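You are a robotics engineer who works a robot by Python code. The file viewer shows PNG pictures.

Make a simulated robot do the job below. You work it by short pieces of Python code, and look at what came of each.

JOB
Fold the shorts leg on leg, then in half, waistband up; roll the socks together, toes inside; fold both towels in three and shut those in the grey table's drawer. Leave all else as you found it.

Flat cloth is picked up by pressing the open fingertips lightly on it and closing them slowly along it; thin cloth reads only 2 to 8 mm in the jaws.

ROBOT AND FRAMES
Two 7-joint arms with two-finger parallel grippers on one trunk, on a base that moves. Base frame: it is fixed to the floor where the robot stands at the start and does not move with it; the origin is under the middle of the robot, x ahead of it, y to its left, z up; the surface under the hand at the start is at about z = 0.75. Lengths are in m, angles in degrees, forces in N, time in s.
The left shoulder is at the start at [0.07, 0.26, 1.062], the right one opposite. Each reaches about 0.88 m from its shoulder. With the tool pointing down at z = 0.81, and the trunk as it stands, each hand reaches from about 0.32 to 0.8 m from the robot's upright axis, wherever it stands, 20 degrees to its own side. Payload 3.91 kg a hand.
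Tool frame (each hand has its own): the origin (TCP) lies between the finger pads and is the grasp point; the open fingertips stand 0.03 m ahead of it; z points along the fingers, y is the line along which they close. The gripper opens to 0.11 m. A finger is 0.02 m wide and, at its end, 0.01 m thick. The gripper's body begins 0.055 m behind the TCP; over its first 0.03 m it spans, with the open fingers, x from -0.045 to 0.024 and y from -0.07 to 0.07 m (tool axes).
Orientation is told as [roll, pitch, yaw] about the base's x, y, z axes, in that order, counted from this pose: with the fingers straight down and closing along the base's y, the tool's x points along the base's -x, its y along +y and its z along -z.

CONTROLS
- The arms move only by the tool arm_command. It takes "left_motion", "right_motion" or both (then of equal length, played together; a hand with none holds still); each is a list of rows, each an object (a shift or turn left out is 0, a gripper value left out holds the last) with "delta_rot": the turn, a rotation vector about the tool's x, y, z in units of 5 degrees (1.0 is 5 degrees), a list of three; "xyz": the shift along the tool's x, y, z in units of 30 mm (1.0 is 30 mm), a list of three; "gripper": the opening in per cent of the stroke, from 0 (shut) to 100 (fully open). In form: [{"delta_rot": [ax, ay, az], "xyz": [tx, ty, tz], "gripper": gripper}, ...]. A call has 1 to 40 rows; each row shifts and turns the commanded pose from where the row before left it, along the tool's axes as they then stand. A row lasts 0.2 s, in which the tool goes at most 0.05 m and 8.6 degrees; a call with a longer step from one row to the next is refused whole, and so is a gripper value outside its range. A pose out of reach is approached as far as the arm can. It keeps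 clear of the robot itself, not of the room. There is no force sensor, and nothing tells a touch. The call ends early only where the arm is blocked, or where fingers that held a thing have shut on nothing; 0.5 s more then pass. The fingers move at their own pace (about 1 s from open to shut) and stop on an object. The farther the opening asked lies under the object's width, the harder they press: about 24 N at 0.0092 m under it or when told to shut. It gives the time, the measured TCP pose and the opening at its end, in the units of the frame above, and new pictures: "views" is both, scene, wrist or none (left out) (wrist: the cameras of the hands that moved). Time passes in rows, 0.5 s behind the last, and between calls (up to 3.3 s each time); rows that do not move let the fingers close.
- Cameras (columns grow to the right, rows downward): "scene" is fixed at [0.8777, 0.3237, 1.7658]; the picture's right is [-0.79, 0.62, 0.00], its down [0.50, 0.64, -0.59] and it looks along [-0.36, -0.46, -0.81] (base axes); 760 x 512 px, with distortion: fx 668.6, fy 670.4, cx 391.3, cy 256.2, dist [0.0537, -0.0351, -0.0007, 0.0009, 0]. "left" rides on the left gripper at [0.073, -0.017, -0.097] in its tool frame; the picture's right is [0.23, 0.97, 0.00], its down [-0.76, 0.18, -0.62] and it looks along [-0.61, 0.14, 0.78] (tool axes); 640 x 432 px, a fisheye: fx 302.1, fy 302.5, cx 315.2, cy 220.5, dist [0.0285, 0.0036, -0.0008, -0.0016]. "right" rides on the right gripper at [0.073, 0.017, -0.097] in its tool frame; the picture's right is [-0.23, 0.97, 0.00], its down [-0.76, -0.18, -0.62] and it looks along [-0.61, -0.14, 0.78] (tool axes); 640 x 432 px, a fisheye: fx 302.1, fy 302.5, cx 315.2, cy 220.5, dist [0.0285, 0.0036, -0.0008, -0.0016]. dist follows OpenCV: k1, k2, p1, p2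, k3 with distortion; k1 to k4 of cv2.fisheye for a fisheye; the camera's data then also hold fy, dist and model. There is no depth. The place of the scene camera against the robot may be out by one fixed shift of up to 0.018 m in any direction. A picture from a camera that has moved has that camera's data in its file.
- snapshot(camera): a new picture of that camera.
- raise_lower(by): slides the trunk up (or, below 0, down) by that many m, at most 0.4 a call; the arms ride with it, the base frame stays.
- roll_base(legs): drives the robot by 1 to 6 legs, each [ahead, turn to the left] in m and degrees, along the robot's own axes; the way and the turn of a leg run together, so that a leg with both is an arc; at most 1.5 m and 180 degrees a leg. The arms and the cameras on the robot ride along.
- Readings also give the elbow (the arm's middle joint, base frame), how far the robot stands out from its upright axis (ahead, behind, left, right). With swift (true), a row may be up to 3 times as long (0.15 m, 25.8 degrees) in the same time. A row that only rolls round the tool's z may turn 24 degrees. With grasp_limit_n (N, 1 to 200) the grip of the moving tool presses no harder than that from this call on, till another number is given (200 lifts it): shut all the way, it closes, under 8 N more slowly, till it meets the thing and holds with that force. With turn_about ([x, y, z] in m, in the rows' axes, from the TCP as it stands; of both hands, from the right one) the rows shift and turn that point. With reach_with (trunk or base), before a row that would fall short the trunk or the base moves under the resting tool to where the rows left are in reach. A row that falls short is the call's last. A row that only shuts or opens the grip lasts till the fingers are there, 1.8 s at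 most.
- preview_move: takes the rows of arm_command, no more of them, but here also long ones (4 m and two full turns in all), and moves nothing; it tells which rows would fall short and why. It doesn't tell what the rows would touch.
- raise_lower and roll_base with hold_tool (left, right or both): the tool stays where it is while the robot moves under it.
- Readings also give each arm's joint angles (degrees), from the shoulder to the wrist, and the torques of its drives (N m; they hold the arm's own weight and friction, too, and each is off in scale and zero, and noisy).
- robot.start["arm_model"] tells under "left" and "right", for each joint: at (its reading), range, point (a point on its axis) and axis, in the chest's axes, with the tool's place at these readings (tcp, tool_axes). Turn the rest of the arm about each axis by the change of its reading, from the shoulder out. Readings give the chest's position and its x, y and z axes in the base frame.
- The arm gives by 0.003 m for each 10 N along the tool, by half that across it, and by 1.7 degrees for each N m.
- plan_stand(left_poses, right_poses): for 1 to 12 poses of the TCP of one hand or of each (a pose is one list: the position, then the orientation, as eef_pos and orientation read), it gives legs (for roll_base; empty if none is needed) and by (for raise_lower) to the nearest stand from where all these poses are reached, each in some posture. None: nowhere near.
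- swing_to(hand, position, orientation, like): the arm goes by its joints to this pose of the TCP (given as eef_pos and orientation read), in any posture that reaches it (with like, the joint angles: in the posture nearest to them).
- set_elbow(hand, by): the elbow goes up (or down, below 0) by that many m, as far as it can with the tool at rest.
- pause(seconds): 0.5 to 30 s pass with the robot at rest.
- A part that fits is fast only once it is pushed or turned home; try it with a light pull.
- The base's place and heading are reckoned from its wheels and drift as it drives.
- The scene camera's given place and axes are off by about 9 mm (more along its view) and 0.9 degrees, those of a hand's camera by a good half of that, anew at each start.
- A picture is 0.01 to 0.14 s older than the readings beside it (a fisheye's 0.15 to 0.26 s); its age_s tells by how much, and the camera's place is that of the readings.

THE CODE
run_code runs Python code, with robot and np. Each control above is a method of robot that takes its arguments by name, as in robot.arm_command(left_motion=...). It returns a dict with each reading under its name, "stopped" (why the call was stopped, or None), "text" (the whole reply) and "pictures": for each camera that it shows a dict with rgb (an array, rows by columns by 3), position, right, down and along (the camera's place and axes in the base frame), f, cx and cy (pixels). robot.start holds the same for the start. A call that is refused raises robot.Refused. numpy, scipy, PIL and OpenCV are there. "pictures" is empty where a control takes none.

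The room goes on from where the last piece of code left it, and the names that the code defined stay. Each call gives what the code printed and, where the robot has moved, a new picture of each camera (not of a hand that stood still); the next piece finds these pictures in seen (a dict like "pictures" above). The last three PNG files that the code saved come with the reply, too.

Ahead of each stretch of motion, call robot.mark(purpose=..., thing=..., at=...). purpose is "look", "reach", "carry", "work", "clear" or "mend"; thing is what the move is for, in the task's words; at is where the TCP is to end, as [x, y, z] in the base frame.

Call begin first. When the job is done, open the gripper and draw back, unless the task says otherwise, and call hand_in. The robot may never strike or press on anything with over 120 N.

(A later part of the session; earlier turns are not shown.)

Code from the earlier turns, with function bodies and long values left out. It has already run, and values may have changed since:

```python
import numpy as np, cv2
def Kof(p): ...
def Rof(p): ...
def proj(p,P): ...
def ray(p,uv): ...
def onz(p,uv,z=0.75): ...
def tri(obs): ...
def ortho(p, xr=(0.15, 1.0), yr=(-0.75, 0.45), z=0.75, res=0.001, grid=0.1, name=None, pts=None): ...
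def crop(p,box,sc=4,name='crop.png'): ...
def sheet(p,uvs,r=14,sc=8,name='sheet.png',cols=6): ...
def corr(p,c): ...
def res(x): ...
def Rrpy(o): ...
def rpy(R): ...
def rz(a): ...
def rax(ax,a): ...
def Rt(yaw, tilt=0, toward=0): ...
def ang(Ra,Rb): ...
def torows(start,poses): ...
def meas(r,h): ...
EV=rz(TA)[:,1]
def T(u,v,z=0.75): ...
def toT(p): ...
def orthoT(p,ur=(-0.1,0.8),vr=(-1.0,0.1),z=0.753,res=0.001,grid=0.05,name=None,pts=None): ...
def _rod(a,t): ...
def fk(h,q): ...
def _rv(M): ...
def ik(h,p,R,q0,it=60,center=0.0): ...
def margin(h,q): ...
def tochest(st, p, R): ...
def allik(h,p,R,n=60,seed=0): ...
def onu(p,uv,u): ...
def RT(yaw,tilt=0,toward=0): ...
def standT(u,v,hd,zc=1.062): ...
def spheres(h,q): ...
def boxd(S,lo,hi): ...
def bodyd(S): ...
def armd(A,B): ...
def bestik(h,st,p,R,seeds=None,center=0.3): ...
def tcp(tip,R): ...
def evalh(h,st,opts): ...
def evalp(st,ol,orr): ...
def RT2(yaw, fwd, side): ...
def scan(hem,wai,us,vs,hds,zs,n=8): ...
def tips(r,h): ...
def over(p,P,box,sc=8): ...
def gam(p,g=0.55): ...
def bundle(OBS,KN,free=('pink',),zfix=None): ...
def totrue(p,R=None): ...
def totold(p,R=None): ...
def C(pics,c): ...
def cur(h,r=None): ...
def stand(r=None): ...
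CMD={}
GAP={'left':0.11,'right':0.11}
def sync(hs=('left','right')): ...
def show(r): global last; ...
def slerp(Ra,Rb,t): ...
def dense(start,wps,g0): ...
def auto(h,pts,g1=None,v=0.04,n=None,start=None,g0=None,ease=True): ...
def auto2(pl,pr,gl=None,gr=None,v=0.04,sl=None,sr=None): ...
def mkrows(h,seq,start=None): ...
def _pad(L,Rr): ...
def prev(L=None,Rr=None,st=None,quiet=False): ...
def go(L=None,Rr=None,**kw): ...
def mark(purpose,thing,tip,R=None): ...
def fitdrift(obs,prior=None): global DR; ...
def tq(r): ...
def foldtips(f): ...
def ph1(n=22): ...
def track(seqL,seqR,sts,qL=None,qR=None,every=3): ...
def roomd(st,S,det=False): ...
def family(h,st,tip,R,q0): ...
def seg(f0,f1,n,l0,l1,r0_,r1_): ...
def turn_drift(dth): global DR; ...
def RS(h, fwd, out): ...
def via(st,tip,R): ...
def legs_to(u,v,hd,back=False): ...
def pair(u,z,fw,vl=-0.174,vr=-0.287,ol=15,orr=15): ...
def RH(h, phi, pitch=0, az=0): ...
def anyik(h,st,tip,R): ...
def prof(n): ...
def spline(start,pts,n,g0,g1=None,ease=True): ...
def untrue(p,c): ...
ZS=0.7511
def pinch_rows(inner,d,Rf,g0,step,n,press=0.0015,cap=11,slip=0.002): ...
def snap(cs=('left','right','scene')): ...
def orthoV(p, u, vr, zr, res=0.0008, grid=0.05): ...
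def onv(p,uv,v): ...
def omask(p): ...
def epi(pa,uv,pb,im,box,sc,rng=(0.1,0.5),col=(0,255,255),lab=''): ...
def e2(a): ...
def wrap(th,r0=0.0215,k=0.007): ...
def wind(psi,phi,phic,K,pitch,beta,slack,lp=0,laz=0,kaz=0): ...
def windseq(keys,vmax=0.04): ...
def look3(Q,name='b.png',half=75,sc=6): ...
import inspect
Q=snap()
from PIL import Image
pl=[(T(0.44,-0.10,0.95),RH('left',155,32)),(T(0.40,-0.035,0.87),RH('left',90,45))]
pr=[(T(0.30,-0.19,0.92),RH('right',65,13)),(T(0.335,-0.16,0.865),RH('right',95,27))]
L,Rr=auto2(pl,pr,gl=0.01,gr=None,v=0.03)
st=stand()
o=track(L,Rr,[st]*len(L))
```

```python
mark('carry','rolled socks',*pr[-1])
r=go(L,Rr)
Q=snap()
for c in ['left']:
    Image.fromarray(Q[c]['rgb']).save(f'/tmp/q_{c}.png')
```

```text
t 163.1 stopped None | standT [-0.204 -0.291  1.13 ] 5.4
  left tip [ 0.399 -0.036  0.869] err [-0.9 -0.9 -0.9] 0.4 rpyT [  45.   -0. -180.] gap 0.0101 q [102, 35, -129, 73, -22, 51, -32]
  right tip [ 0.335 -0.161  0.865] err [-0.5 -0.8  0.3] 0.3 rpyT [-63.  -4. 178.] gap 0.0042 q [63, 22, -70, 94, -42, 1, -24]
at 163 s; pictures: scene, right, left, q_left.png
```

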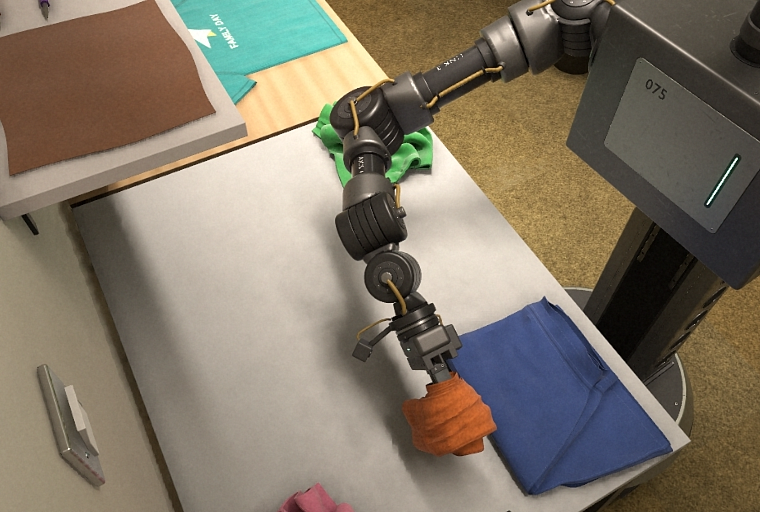

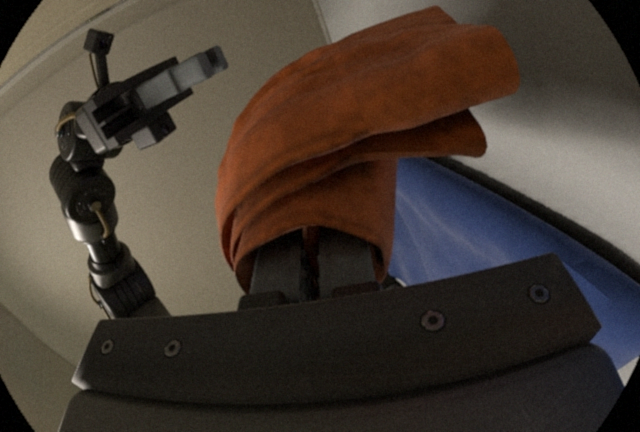

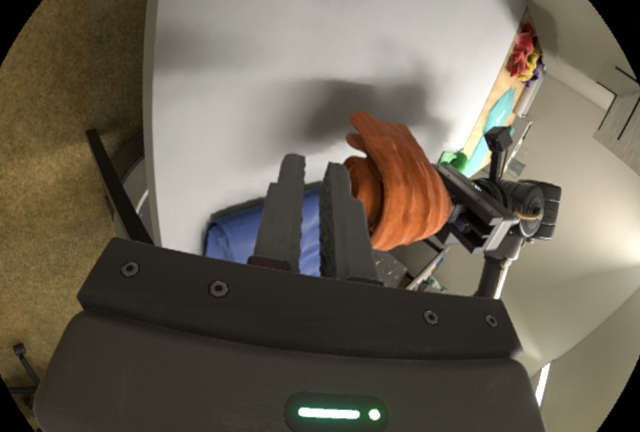

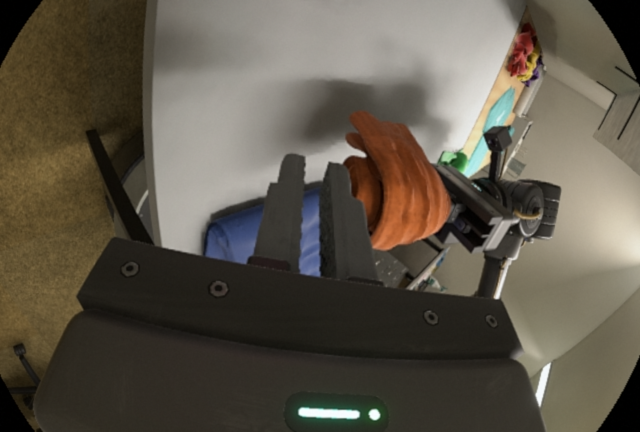

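```python
crop(Q['scene'],(385,340,525,480),6,'a.png')
crop(Q['left'],(320,90,480,260),5,'b.png')
crop(Q['right'],(200,0,540,260),3,'c.png')
```

```text
at 163 s; pictures: a.png, b.png, c.png
```

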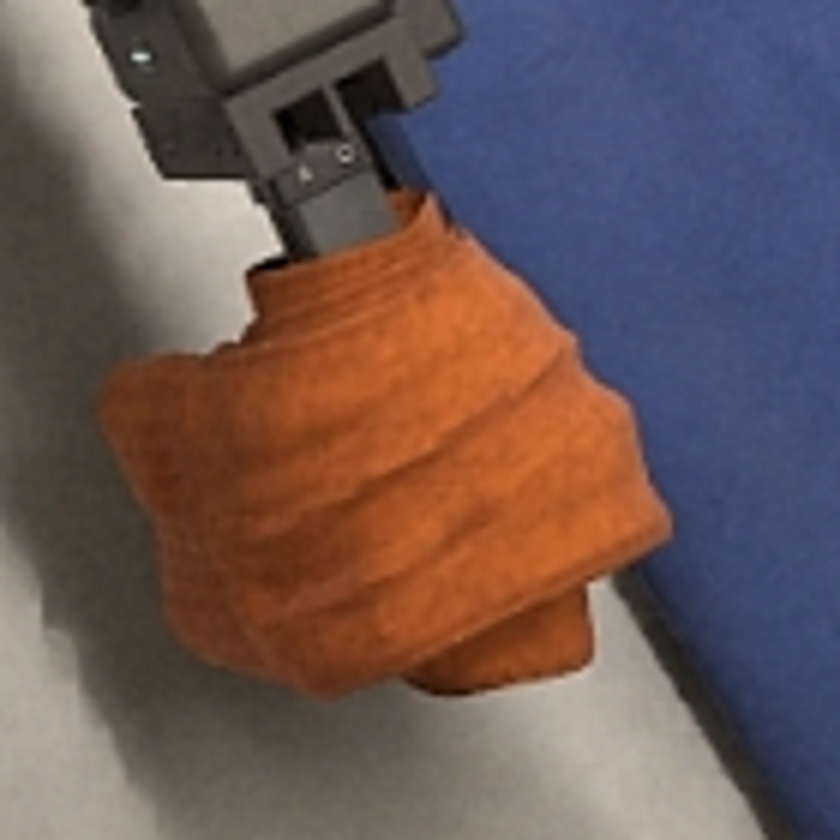

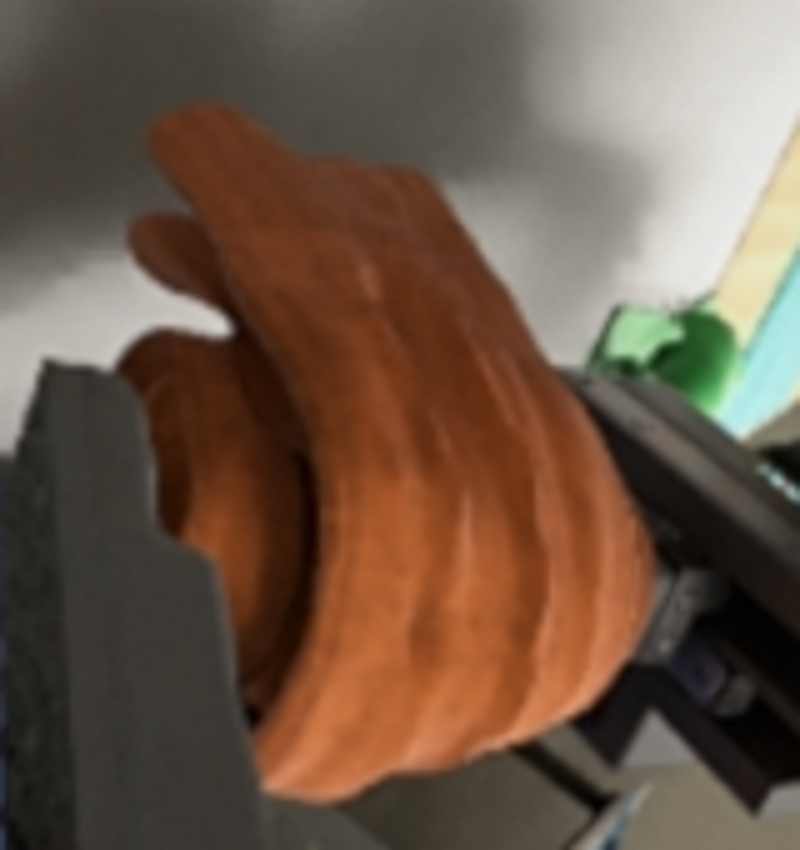

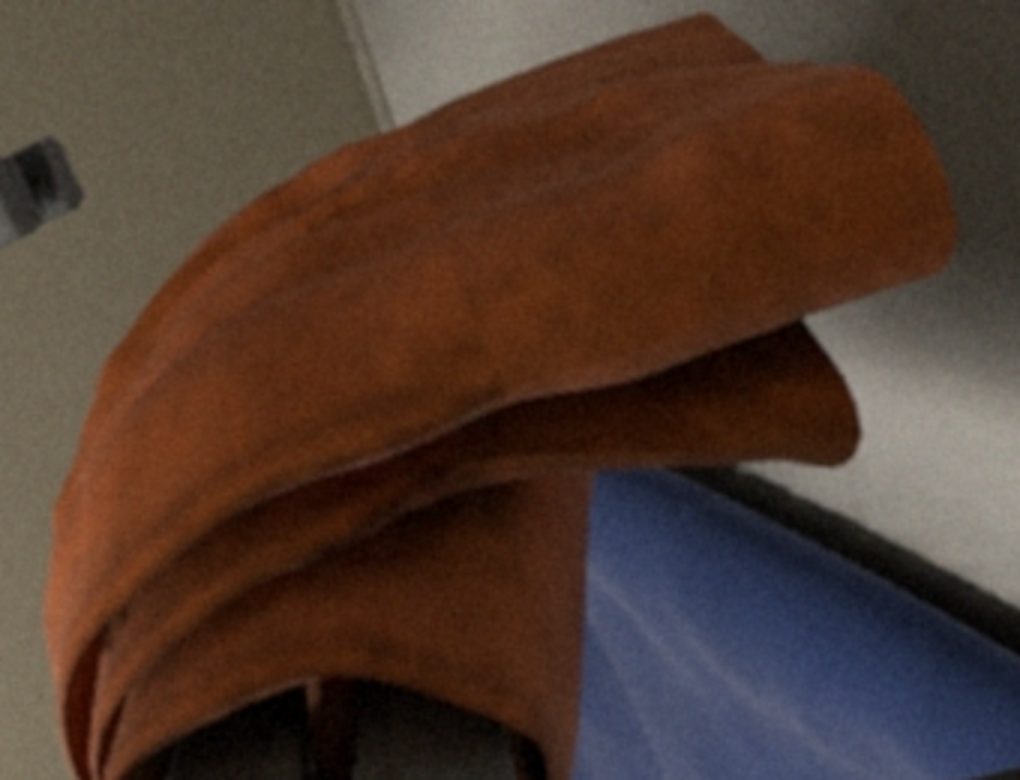

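```python
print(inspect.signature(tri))
def t3(*a):
    o=tri(*a)
    return o
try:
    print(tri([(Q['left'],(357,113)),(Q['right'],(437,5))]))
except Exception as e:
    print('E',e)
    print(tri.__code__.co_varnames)
```

```text
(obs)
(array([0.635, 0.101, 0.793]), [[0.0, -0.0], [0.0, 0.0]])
at 163 s; pictures: none, as the robot has not moved
```

```python
def TT(*obs):
    X,e=tri([(Q[c],uv) for c,uv in obs]); print(toT(X).round(4),e); return X
TT(('left',(357,113)),('right',(437,5)))
TT(('left',(405,124)),('right',(515,85)))
TT(('left',(405,124)),('right',(515,85)),('scene',(402.5,405)))
TT(('right',(515,85)),('scene',(402.5,405)))
TT(('left',(357,113)),('scene',(413,445)))
TT(('left',(373,247)),('scene',(470,443)))
# project axis
t,R=cur('right')
for s in [0,0.02,0.04,0.05,0.06]:
    print(s,proj(Q['scene'],t+R[:,2]*s),proj(Q['left'],t+R[:,2]*s))
```

```text
[ 0.391 -0.176  0.793] [[0.0, -0.0], [0.0, 0.0]]
[ 0.38  -0.232  0.823] [[-0.4, 8.2], [7.3, -32.8]]
[ 0.381 -0.232  0.823] [[-0.3, 7.9], [6.9, -34.4], [0.4, -0.3]]
[ 0.378 -0.232  0.828] [[-1.3, -19.2], [2.5, -2.3]]
[ 0.39  -0.182  0.789] [[0.3, -0.6], [0.4, -0.1]]
[ 0.336 -0.114  0.889] [[7.3, -10.6], [7.5, 1.0]]
0 [[457.712 420.401]] [[386.706 204.239]]
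0.02 [[463.888 433.633]] [[368.722 203.959]]
0.04 [[470.092 446.923]] [[349.263 203.698]]
0.05 [[473.205 453.591]] [[338.972 203.577]]
0.06 [[476.325 460.274]] [[328.306 203.465]]
at 163 s; pictures: none, as the robot has not moved
```

```python
t0,R0=CMD['right'] if isinstance(CMD['right'],tuple) else cur('right')
print(toT(t0))
wps=[(T(0.329,-0.16,0.832),RH('right',106,27),0.0,4),(T(0.35,-0.16,0.818),RH('right',110,27),0.0,3),(T(0.378,-0.16,0.802),RH('right',110,27.5),0.0,4),(T(0.40,-0.16,0.788),RH('right',108,28),0.0,4)]
Rr=dense(cur('right'),wps,0.0)
def bodylow(t,R):
    zs=[(t+R@np.array([x,y,z]))[2] for x in (-0.045,0.024) for y in (-0.07,0.07) for z in (-0.085,-0.115)]
    return min(zs)-ZS
print([round(bodylow(t,R),3) for t,R,g in Rr])
prev(None,Rr)
```

```text
[ 0.335 -0.16   0.865]
[np.float64(0.123), np.float64(0.077), np.float64(0.056), np.float64(0.054), np.float64(0.049), np.float64(0.044), np.float64(0.04), np.float64(0.036), np.float64(0.032), np.float64(0.028), np.float64(0.025), np.float64(0.021), np.float64(0.018), np.float64(0.015), np.float64(0.011)]
preview: every row is in reach
at 167 s; pictures: scene
```

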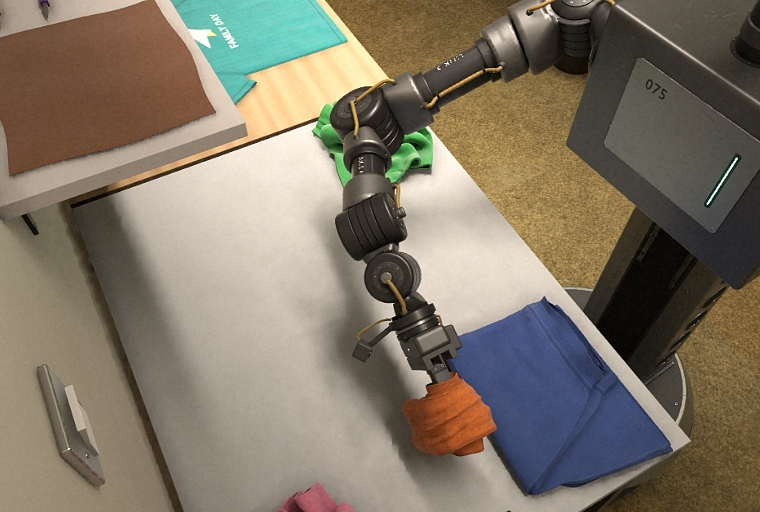

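```python
for t,R,g in Rr: print(toT(t).round(4),R[:,2].round(3),R[:,0].round(3),g)
print(cur('right'))
print(CMD['right'])
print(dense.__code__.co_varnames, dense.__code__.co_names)
```

```text
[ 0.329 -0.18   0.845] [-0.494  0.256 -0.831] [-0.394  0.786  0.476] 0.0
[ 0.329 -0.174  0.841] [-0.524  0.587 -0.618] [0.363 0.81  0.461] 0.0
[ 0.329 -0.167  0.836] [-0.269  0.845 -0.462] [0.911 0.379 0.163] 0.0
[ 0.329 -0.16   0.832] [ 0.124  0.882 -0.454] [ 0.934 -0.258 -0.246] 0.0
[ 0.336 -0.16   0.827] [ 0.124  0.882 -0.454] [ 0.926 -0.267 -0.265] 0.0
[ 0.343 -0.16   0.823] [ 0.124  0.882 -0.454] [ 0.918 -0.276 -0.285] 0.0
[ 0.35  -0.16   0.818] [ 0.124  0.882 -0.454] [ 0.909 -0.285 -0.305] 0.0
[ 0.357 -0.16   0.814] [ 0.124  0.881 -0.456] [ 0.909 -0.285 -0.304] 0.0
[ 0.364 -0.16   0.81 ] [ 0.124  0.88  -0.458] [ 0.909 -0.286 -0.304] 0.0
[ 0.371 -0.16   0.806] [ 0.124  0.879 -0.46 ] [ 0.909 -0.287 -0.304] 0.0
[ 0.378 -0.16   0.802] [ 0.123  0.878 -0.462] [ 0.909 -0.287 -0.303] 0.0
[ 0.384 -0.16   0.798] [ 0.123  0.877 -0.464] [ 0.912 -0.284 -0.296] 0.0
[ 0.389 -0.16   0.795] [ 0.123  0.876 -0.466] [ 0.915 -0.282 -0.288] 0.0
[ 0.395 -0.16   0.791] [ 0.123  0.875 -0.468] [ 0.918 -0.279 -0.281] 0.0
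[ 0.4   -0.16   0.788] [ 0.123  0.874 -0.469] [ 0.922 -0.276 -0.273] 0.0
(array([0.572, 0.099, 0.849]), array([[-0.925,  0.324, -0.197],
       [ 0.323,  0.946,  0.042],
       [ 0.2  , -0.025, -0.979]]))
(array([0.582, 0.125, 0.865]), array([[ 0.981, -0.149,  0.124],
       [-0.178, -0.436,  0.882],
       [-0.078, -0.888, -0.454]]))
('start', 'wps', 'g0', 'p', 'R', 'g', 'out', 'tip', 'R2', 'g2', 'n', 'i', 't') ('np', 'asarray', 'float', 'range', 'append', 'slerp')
at 167 s; pictures: none, as the robot has not moved
```

```python
R0=np.diag([-1.,1.,-1.])
import types,dis
used={}
def names(code):
    s=set()
    for ins in dis.get_instructions(code):
        if ins.opname in('LOAD_GLOBAL','STORE_GLOBAL'): s.add(ins.argval)
    for c_ in code.co_consts:
        if isinstance(c_,types.CodeType): s|=names(c_)
    return s
G_=globals()
for k_,v_ in list(G_.items()):
    if isinstance(v_,types.FunctionType) and v_.__globals__ is G_:
        for nm in names(v_.__code__):
            if nm in G_ and not isinstance(G_[nm],(types.FunctionType,types.ModuleType)):
                used.setdefault(nm,[]).append(k_)
print({k_:v_[:6] for k_,v_ in used.items()})
print(cur('right'),toT(cur('right')[0]))
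print(sorted(k_ for k_,v_ in G_.items() if isinstance(v_,types.FunctionType)))
```

```text
{'Rot': ['corr', 'Rrpy', 'rpy', 'rz', 'rax', 'ang'], 'Lp': ['res'], 'Rp': ['res'], 'P0': ['res'], 'S': ['res'], 'CC': ['C', 'bundle', 'untrue'], 'DR': ['C', 'totrue', 'totold', 'stand', 'fitdrift', 'turn_drift'], 'R0': ['Rrpy', 'rpy', 'Rt', 'RT2', 'RS'], '_A': ['fk', 'ik', 'margin', 'allik', 'family'], 'TO': ['T', 'toT', 'orthoV'], 'EU': ['T', 'toT', 'onu', 'orthoV'], 'EV': ['T', 'toT', 'orthoV', 'onv'], 'TA': ['orthoT', 'RT', 'standT', 'RT2', 'show', 'track'], 'SEED': ['bestik'], 'CMD': ['show', 'sync', 'auto', 'mkrows', 'prev', 'go'], 'last': ['show', 'cur', 'stand', 'track'], 'PchipInterpolator': ['spline', 'windseq'], 'GAP': ['auto', 'go'], 'robot': ['prev', 'go', 'mark', 'snap'], 'F1': ['ph1'], 'HS': ['anyik'], 'ZS': ['pinch_rows', 'bodylow'], 'Q': ['TT']}
(array([0.581, 0.124, 0.865]), array([[ 0.98 , -0.151,  0.127],
       [-0.181, -0.432,  0.883],
       [-0.078, -0.889, -0.451]])) [ 0.335 -0.161  0.865]
['C', 'Kof', 'RH', 'RS', 'RT', 'RT2', 'Rof', 'Rrpy', 'Rt', 'T', 'TT', '_pad', '_rod', '_rv', 'allik', 'ang', 'anyik', 'armd', 'auto', 'auto2', 'bestik', 'bodyd', 'bodylow', 'boxd', 'bundle', 'corr', 'crop', 'cur', 'dense', 'e2', 'epi', 'evalh', 'evalp', 'f', 'family', 'fitdrift', 'fk', 'foldtips', 'gam', 'go', 'ik', 'least_squares', 'legs_to', 'look3', 'margin', 'mark', 'meas', 'mkrows', 'names', 'omask', 'onu', 'onv', 'onz', 'ortho', 'orthoT', 'orthoV', 'over', 'pair', 'ph1', 'pinch_rows', 'prev', 'prof', 'proj', 'rax', 'ray', 'res', 'roomd', 'rpy', 'rz', 'scan', 'seg', 'sheet', 'show', 'slerp', 'snap', 'spheres', 'spline', 'stand', 'standT', 'sync', 't3', 'tcp', 'tips', 'toT', 'tochest', 'torows', 'totold', 'totrue', 'tq', 'track', 'tri', 'turn_drift', 'untrue', 'via',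 'wind', 'windseq', 'wrap']
at 167 s; pictures: none, as the robot has not moved
```

```python
wps=[(T(0.329,-0.16,0.832),RH('right',106,27),0.0,4),(T(0.35,-0.16,0.818),RH('right',110,27),0.0,3),(T(0.378,-0.16,0.802),RH('right',110,27.5),0.0,4),(T(0.40,-0.16,0.788),RH('right',108,28),0.0,4)]
Rr=dense(CMD['right'],wps,0.0)
bl=[round(float(bodylow(t,R)),3) for t,R,g in Rr]; print(bl)
assert bl[0]<0.09 and min(bl)>0.008
prev(None,Rr)
mark('carry','rolled socks',*Rr[-1][:2])
r=go(None,Rr)
Q=snap()
crop(Q['scene'],(350,370,500,512),6,'a.png')
Image.fromarray(Q['left']['rgb']).save('/tmp/q_left.png')
```

```text
[0.08, 0.071, 0.062, 0.054, 0.049, 0.044, 0.04, 0.036, 0.032, 0.028, 0.025, 0.021, 0.018, 0.015, 0.011]
preview: every row is in reach
t 173.6 stopped None | standT [-0.204 -0.291  1.13 ] 5.4
  left tip [ 0.399 -0.036  0.87 ] err [-0.7 -1.   0. ] 0.3 rpyT [ 45.  -0. 180.] gap 0.0101 q [102, 34, -129, 73, -22, 51, -32]
  right tip [ 0.4   -0.161  0.789] err [-0.3 -0.8  0.6] 0.3 rpyT [-61. -16. 171.] gap 0.0042 q [62, 15, -72, 68, -41, 14, -26]
at 174 s; pictures: scene, right, a.png, q_left.png
```

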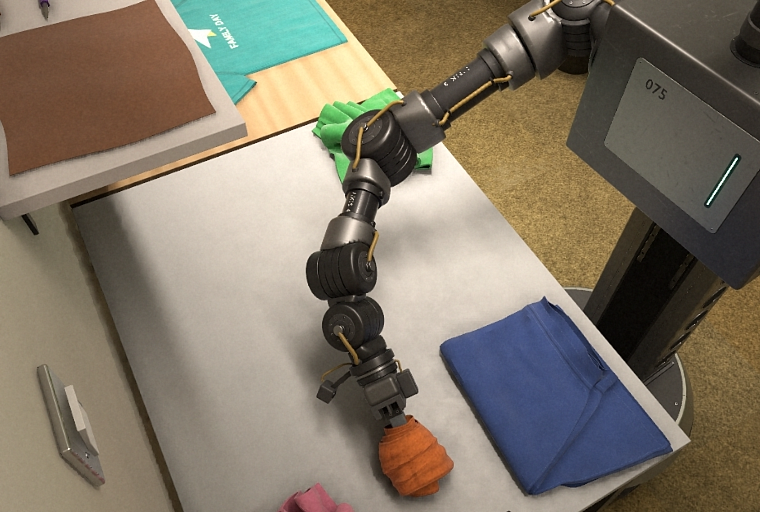

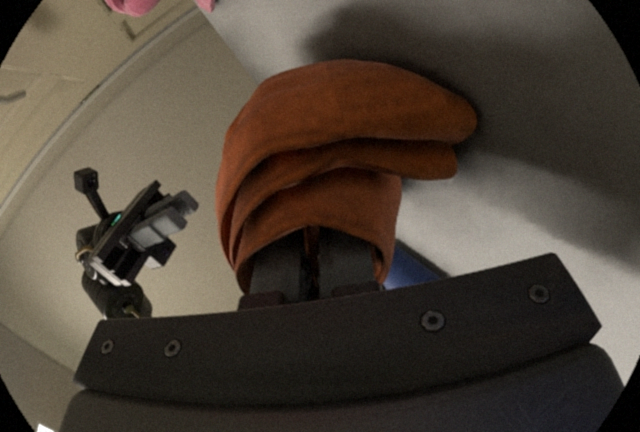

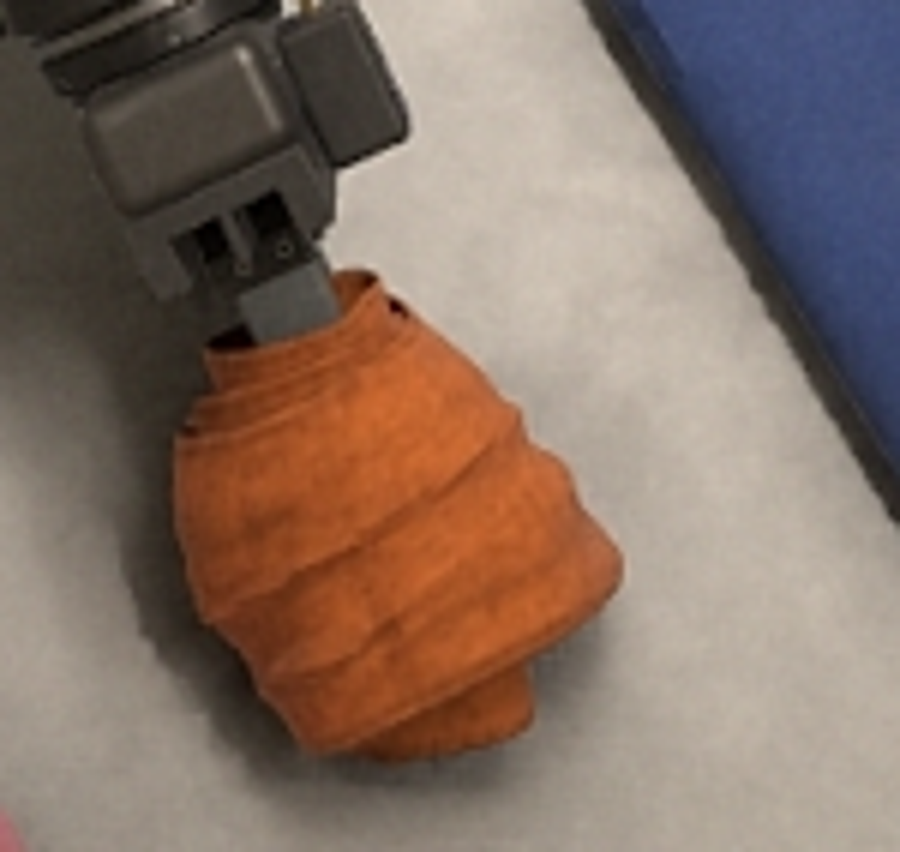

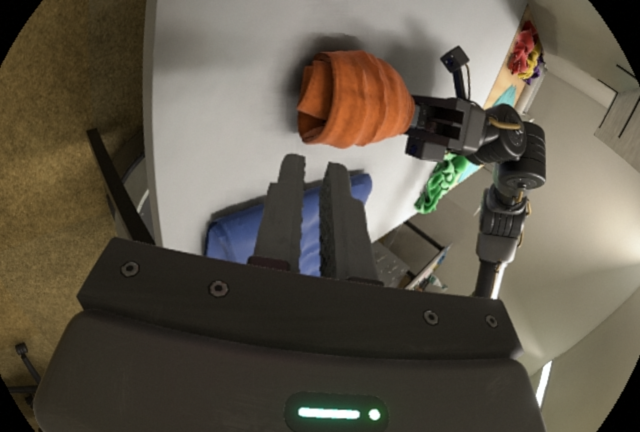

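```python
t,R=cur('right')
pts=[t,t+R[:,2]*0.02,t+R[:,2]*0.04]
im=Q['left']['rgb'].copy()
import cv2
for X in pts:
    u_,v_=proj(Q['left'],X)[0]; print(u_,v_, proj(Q['scene'],X)[0])
crop(gam(Q['left'],0.7),(280,30,440,170),6,'b.png')
# silhouettes
TT(('left',(300,128)),('scene',(439,490)))
TT(('left',(322,54)),('scene',(403,495)))
TT(('left',(305,143)),('scene',(453,466)))
```

```text
346.08996879499733 102.4564976015472 [414.979 460.463]
326.45524026995673 99.31940961543967 [420.807 473.114]
305.6918561153161 96.34137392911951 [426.653 485.809]
[ 0.387 -0.105  0.792] [[2.9, -6.1], [3.8, -0.5]]
[ 0.438 -0.131  0.772] [[-0.1, 1.6], [-0.8, 0.5]]
[ 0.354 -0.13   0.779] [[-0.6, 1.7], [-1.1, 0.1]]
at 174 s; pictures: b.png
```

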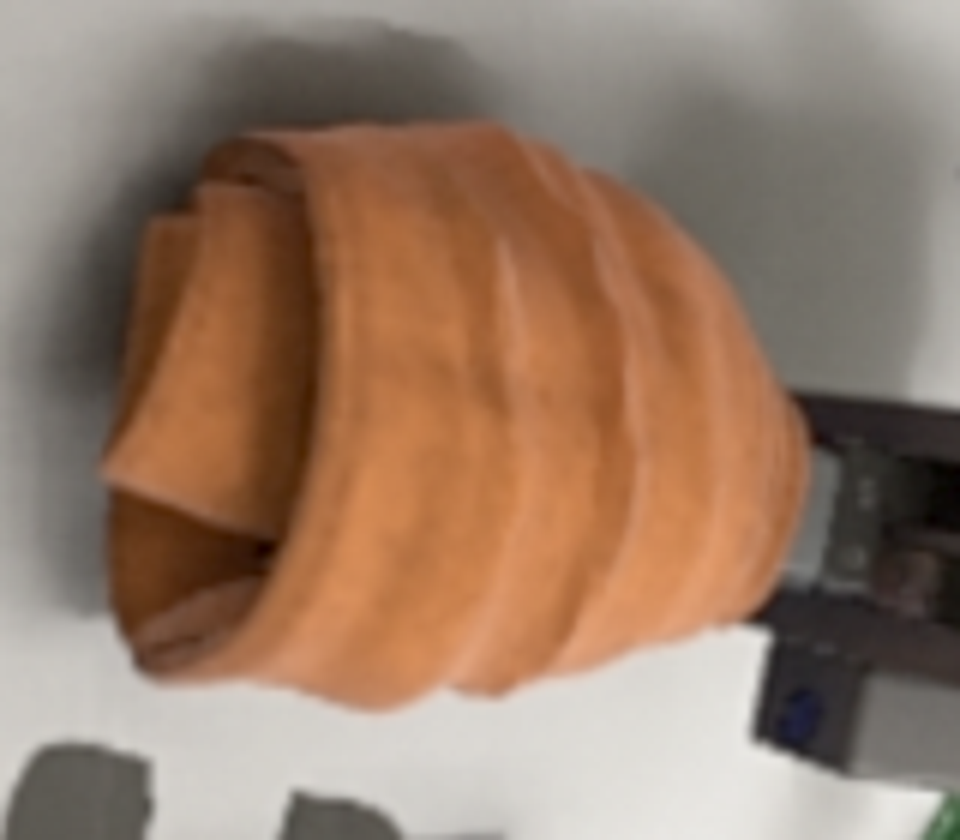

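```python
Rl=RH('left',90,54)
wps=[(T(0.398,-0.085,0.862),RH('left',90,50),0.004,2),(T(0.398,-0.122,0.842),Rl,0.004,2),(T(0.398,-0.131,0.81),Rl,0.004,2),(T(0.398,-0.131,0.781),Rl,0.004,4)]
L=dense(CMD['left'],wps,0.01)
prev(L,None)
mark('work','rolled socks',*L[-1][:2])
r=go(L,None)
Q=snap()
crop(Q['scene'],(350,370,500,512),6,'a.png')
Image.fromarray(Q['right']['rgb']).save('/tmp/q_right.png')
```

```text
preview: every row is in reach
t 176.0 stopped None | standT [-0.204 -0.291  1.13 ] 5.4
  left tip [ 0.397 -0.132  0.781] err [-0.9 -0.6  0.1] 0.1 rpyT [ 36.  -0. 180.] gap 0.0044 q [94, 23, -125, 74, -27, 34, -30]
  right tip [ 0.4   -0.162  0.787] err [ 0.  -1.9 -0.8] 0.1 rpyT [-61. -16. 171.] gap 0.0042 q [62, 15, -72, 68, -41, 14, -26]
at 176 s; pictures: scene, left, a.png, q_right.png
```

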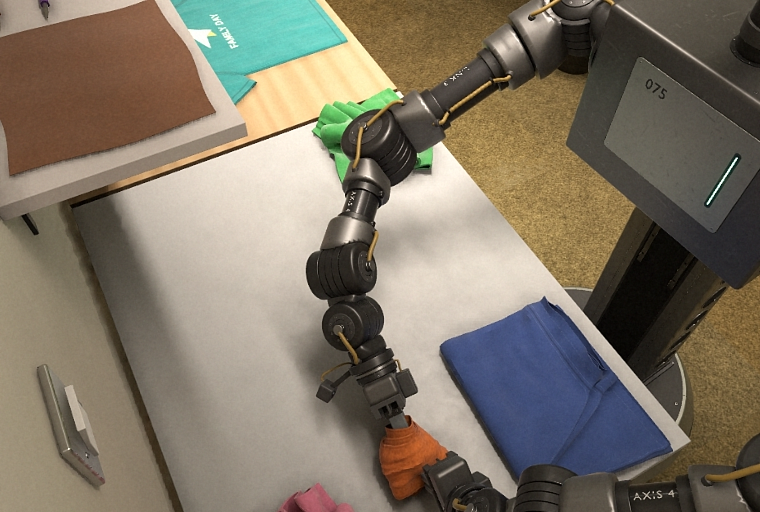

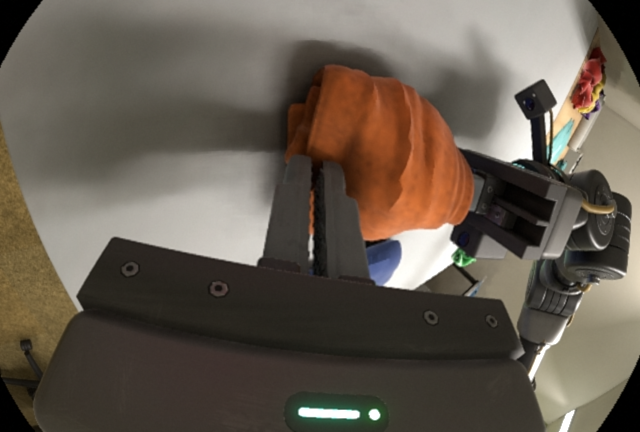

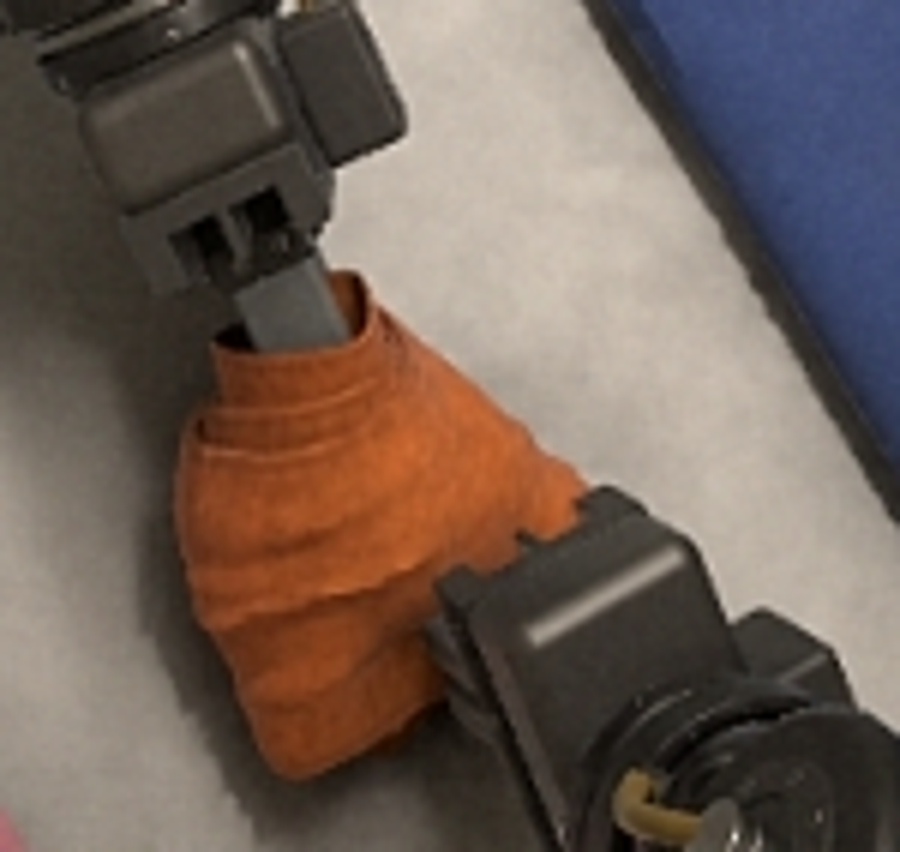

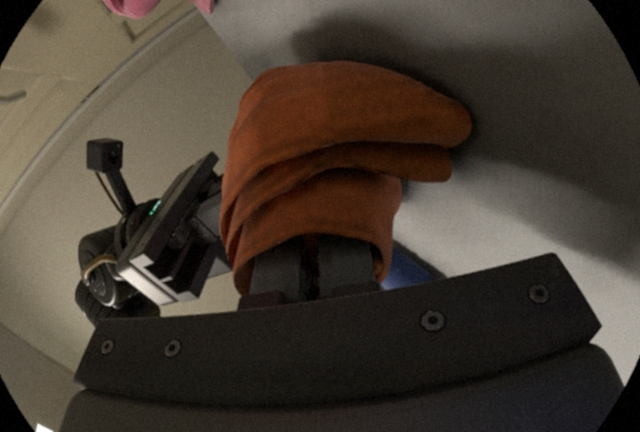

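```python
t,R=CMD['right']
wps=[(t,R,0.0095,1),(t,R,0.0095,2),(T(0.40,-0.195,0.799),RH('right',104,26),0.0095,7)]
Rr=dense(CMD['right'],wps,0.0)
print([round(float(bodylow(t,R)),3) for t,R,g in Rr])
prev(None,Rr)
mark('clear','rolled socks',*Rr[-1][:2])
r=go(None,Rr)
Q=snap()
crop(Q['scene'],(350,370,500,512),6,'a.png')
Image.fromarray(Q['left']['rgb']).save('/tmp/q_left.png')
```

```text
[0.011, 0.011, 0.011, 0.013, 0.014, 0.015, 0.016, 0.017, 0.018, 0.019]
preview: every row is in reach
t 186.8 stopped None | standT [-0.204 -0.291  1.13 ] 5.4
  left tip [ 0.397 -0.132  0.78 ] err [-1.2 -1.  -1.2] 0.1 rpyT [ 36.  -0. 180.] gap 0.0044 q [94, 23, -125, 74, -27, 34, -29]
  right tip [ 0.4   -0.196  0.799] err [ 0.2 -0.9 -0.2] 0.1 rpyT [-63. -13. 174.] gap 0.0099 q [61, 21, -71, 72, -40, 16, -29]
at 187 s; pictures: scene, right, a.png, q_left.png
```

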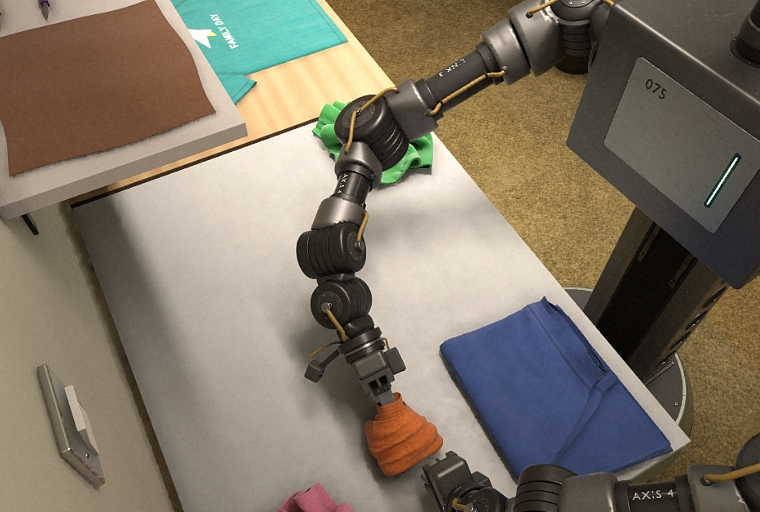

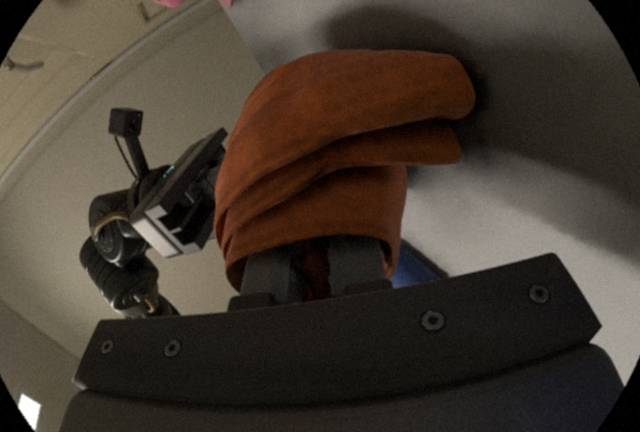

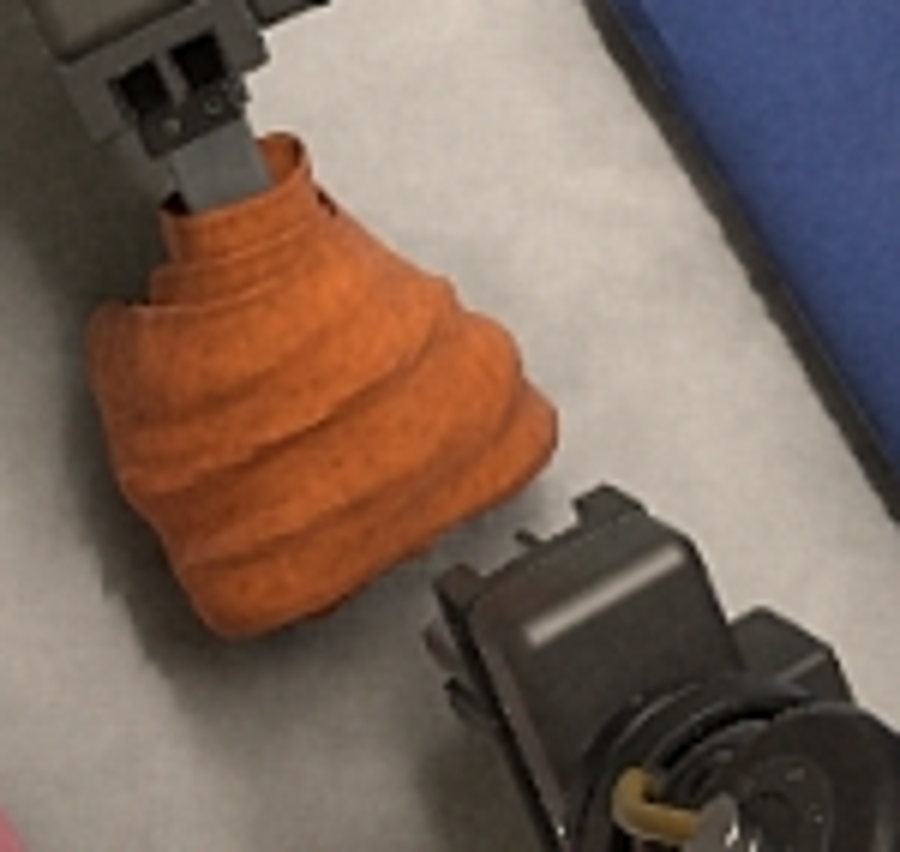

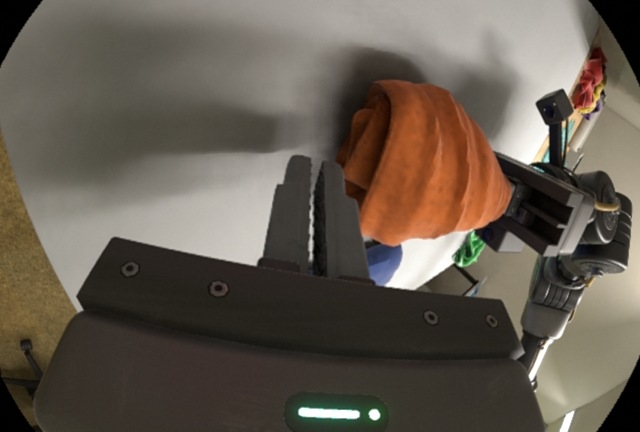

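```python
crop(gam(Q['right'],0.45),(210,180,420,320),5,'a.png')
crop(gam(Q['left'],0.7),(310,60,530,260),4,'b.png')
tq(r)
```

```text
tq L [24.18, -0.75, 8.28, -2.61, 0.91, 0.36, 0.26] R [21.27, 0.0, 8.51, 4.15, 1.3, 0.79, -0.17]
at 187 s; pictures: a.png, b.png
```

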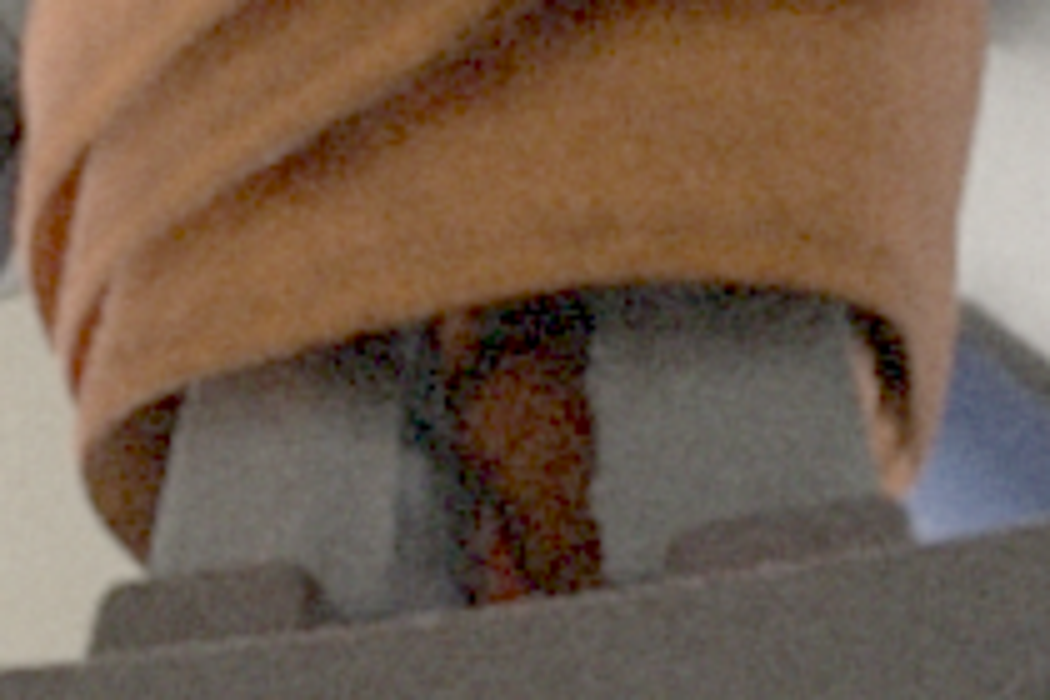

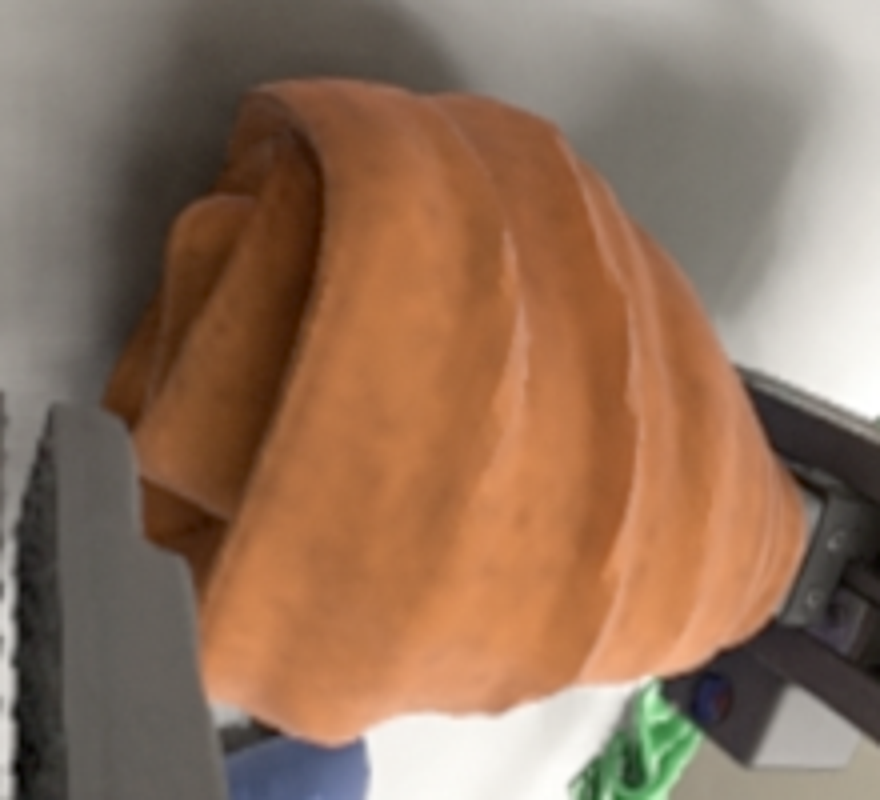

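```python
t,R=cur('right')
for obs in [(('left',(375,82)),('scene',(388,475))),(('left',(361,232)),('scene',(442,443))),(('left',(372,185)),('scene',(420,462)))]:
    X=TT(*obs); print('  tool',(R.T@(X-t)).round(3))
kt,kR=CMD['right']
ax=kt+kR[:,2]*0.020
Rg=RH('left',0,64)
tip=ax+Rg[:,2]*0.020
tip=T(0.398,toT(tip)[1],tip[2]); print(toT(tip))
pts=[(T(0.398,-0.108,0.812),RH('left',68,56)),(T(0.398,-0.118,0.838),RH('left',30,60)),(tip-Rg[:,2]*0.05+EV*0.008,RH('left',5,63)),(tip,Rg)]
L=auto('left',pts,g1=0.11,v=0.025)
n=len(L); print(n)
L=[(t_,R_,float(np.interp(i,[0,2,8,n],[0.004,0.02,0.11,0.11]))) for i,(t_,R_,g_) in enumerate(L)]
for t_,R_,g_ in L:
    a=toT(t_+R_[:,1]*(g_/2+0.005)); b=toT(t_-R_[:,1]*(g_/2+0.005)); print(toT(t_).round(3),a.round(3),b.round(3),round(g_,3))
prev(L,None)
```

```text
[ 0.443 -0.167  0.769] [[-0.6, 2.8], [-0.9, 0.5]]
  tool [0.045 0.003 0.039]
[ 0.357 -0.165  0.797] [[-5.2, 5.8], [-3.2, -0.6]]
  tool [-0.045 -0.001  0.029]
[ 0.399 -0.154  0.8  ] [[-2.2, 3.4], [-1.4, -0.0]]
  tool [-0.006 -0.019  0.038]
[ 0.398 -0.186  0.772]
20
[ 0.398 -0.128  0.785] [ 0.398 -0.133  0.789] [ 0.398 -0.122  0.781] 0.004
[ 0.398 -0.121  0.792] [ 0.397 -0.13   0.798] [ 0.399 -0.112  0.785] 0.012
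[ 0.398 -0.115  0.799] [ 0.395 -0.127  0.808] [ 0.401 -0.102  0.791] 0.02
[ 0.398 -0.11   0.806] [ 0.391 -0.128  0.819] [ 0.405 -0.092  0.794] 0.035
[ 0.398 -0.108  0.812] [ 0.387 -0.131  0.828] [ 0.409 -0.085  0.796] 0.05
[ 0.398 -0.108  0.817] [ 0.381 -0.136  0.835] [ 0.415 -0.08   0.799] 0.065
[ 0.398 -0.109  0.822] [ 0.374 -0.141  0.843] [ 0.422 -0.077  0.801] 0.08
[ 0.398 -0.11   0.827] [ 0.366 -0.145  0.849] [ 0.43  -0.075  0.804] 0.095
[ 0.398 -0.111  0.831] [ 0.357 -0.149  0.854] [ 0.439 -0.074  0.807] 0.11
[ 0.398 -0.113  0.834] [ 0.353 -0.147  0.855] [ 0.443 -0.079  0.813] 0.11
[ 0.398 -0.115  0.837] [ 0.35  -0.146  0.855] [ 0.446 -0.084  0.818] 0.11
[ 0.398 -0.117  0.838] [ 0.347 -0.144  0.854] [ 0.449 -0.09   0.822] 0.11
[ 0.398 -0.12   0.838] [ 0.344 -0.144  0.851] [ 0.452 -0.097  0.824] 0.11
[ 0.398 -0.126  0.835] [ 0.342 -0.145  0.846] [ 0.454 -0.107  0.825] 0.11
[ 0.398 -0.134  0.831] [ 0.34  -0.149  0.839] [ 0.456 -0.119  0.823] 0.11
[ 0.398 -0.144  0.826] [ 0.339 -0.154  0.831] [ 0.457 -0.134  0.82 ] 0.11
[ 0.398 -0.154  0.819] [ 0.338 -0.16   0.821] [ 0.458 -0.149  0.816] 0.11
[ 0.398 -0.166  0.804] [ 0.338 -0.169  0.806] [ 0.458 -0.163  0.803] 0.11
[ 0.398 -0.179  0.784] [ 0.338 -0.18   0.784] [ 0.458 -0.178  0.783] 0.11
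[ 0.398 -0.186  0.772] [ 0.338 -0.186  0.772] [ 0.458 -0.186  0.772] 0.11
preview: every row is in reach
at 190 s; pictures: scene
```

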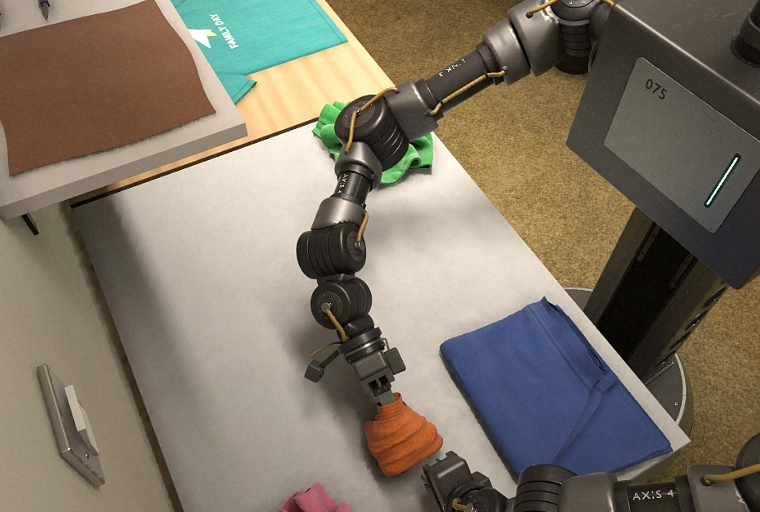

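```python
mark('reach','rolled socks',*L[-1][:2])
r=go(L,None)
Q=snap()
crop(Q['scene'],(330,370,500,512),5,'a.png')
Image.fromarray(Q['right']['rgb']).save('/tmp/q_right.png')
```

```text
t 195.1 stopped None | standT [-0.204 -0.291  1.131] 5.4
  left tip [ 0.397 -0.187  0.771] err [-0.6 -1.  -1.1] 0.4 rpyT [ 0. 26. 90.] gap 0.11 q [96, 12, -126, 73, -33, 28, -113]
  right tip [ 0.4   -0.196  0.8  ] err [ 0.  -1.3  0.6] 0.1 rpyT [-63. -13. 174.] gap 0.0099 q [61, 21, -71, 73, -40, 16, -29]
at 195 s; pictures: scene, left, a.png, q_right.png
```

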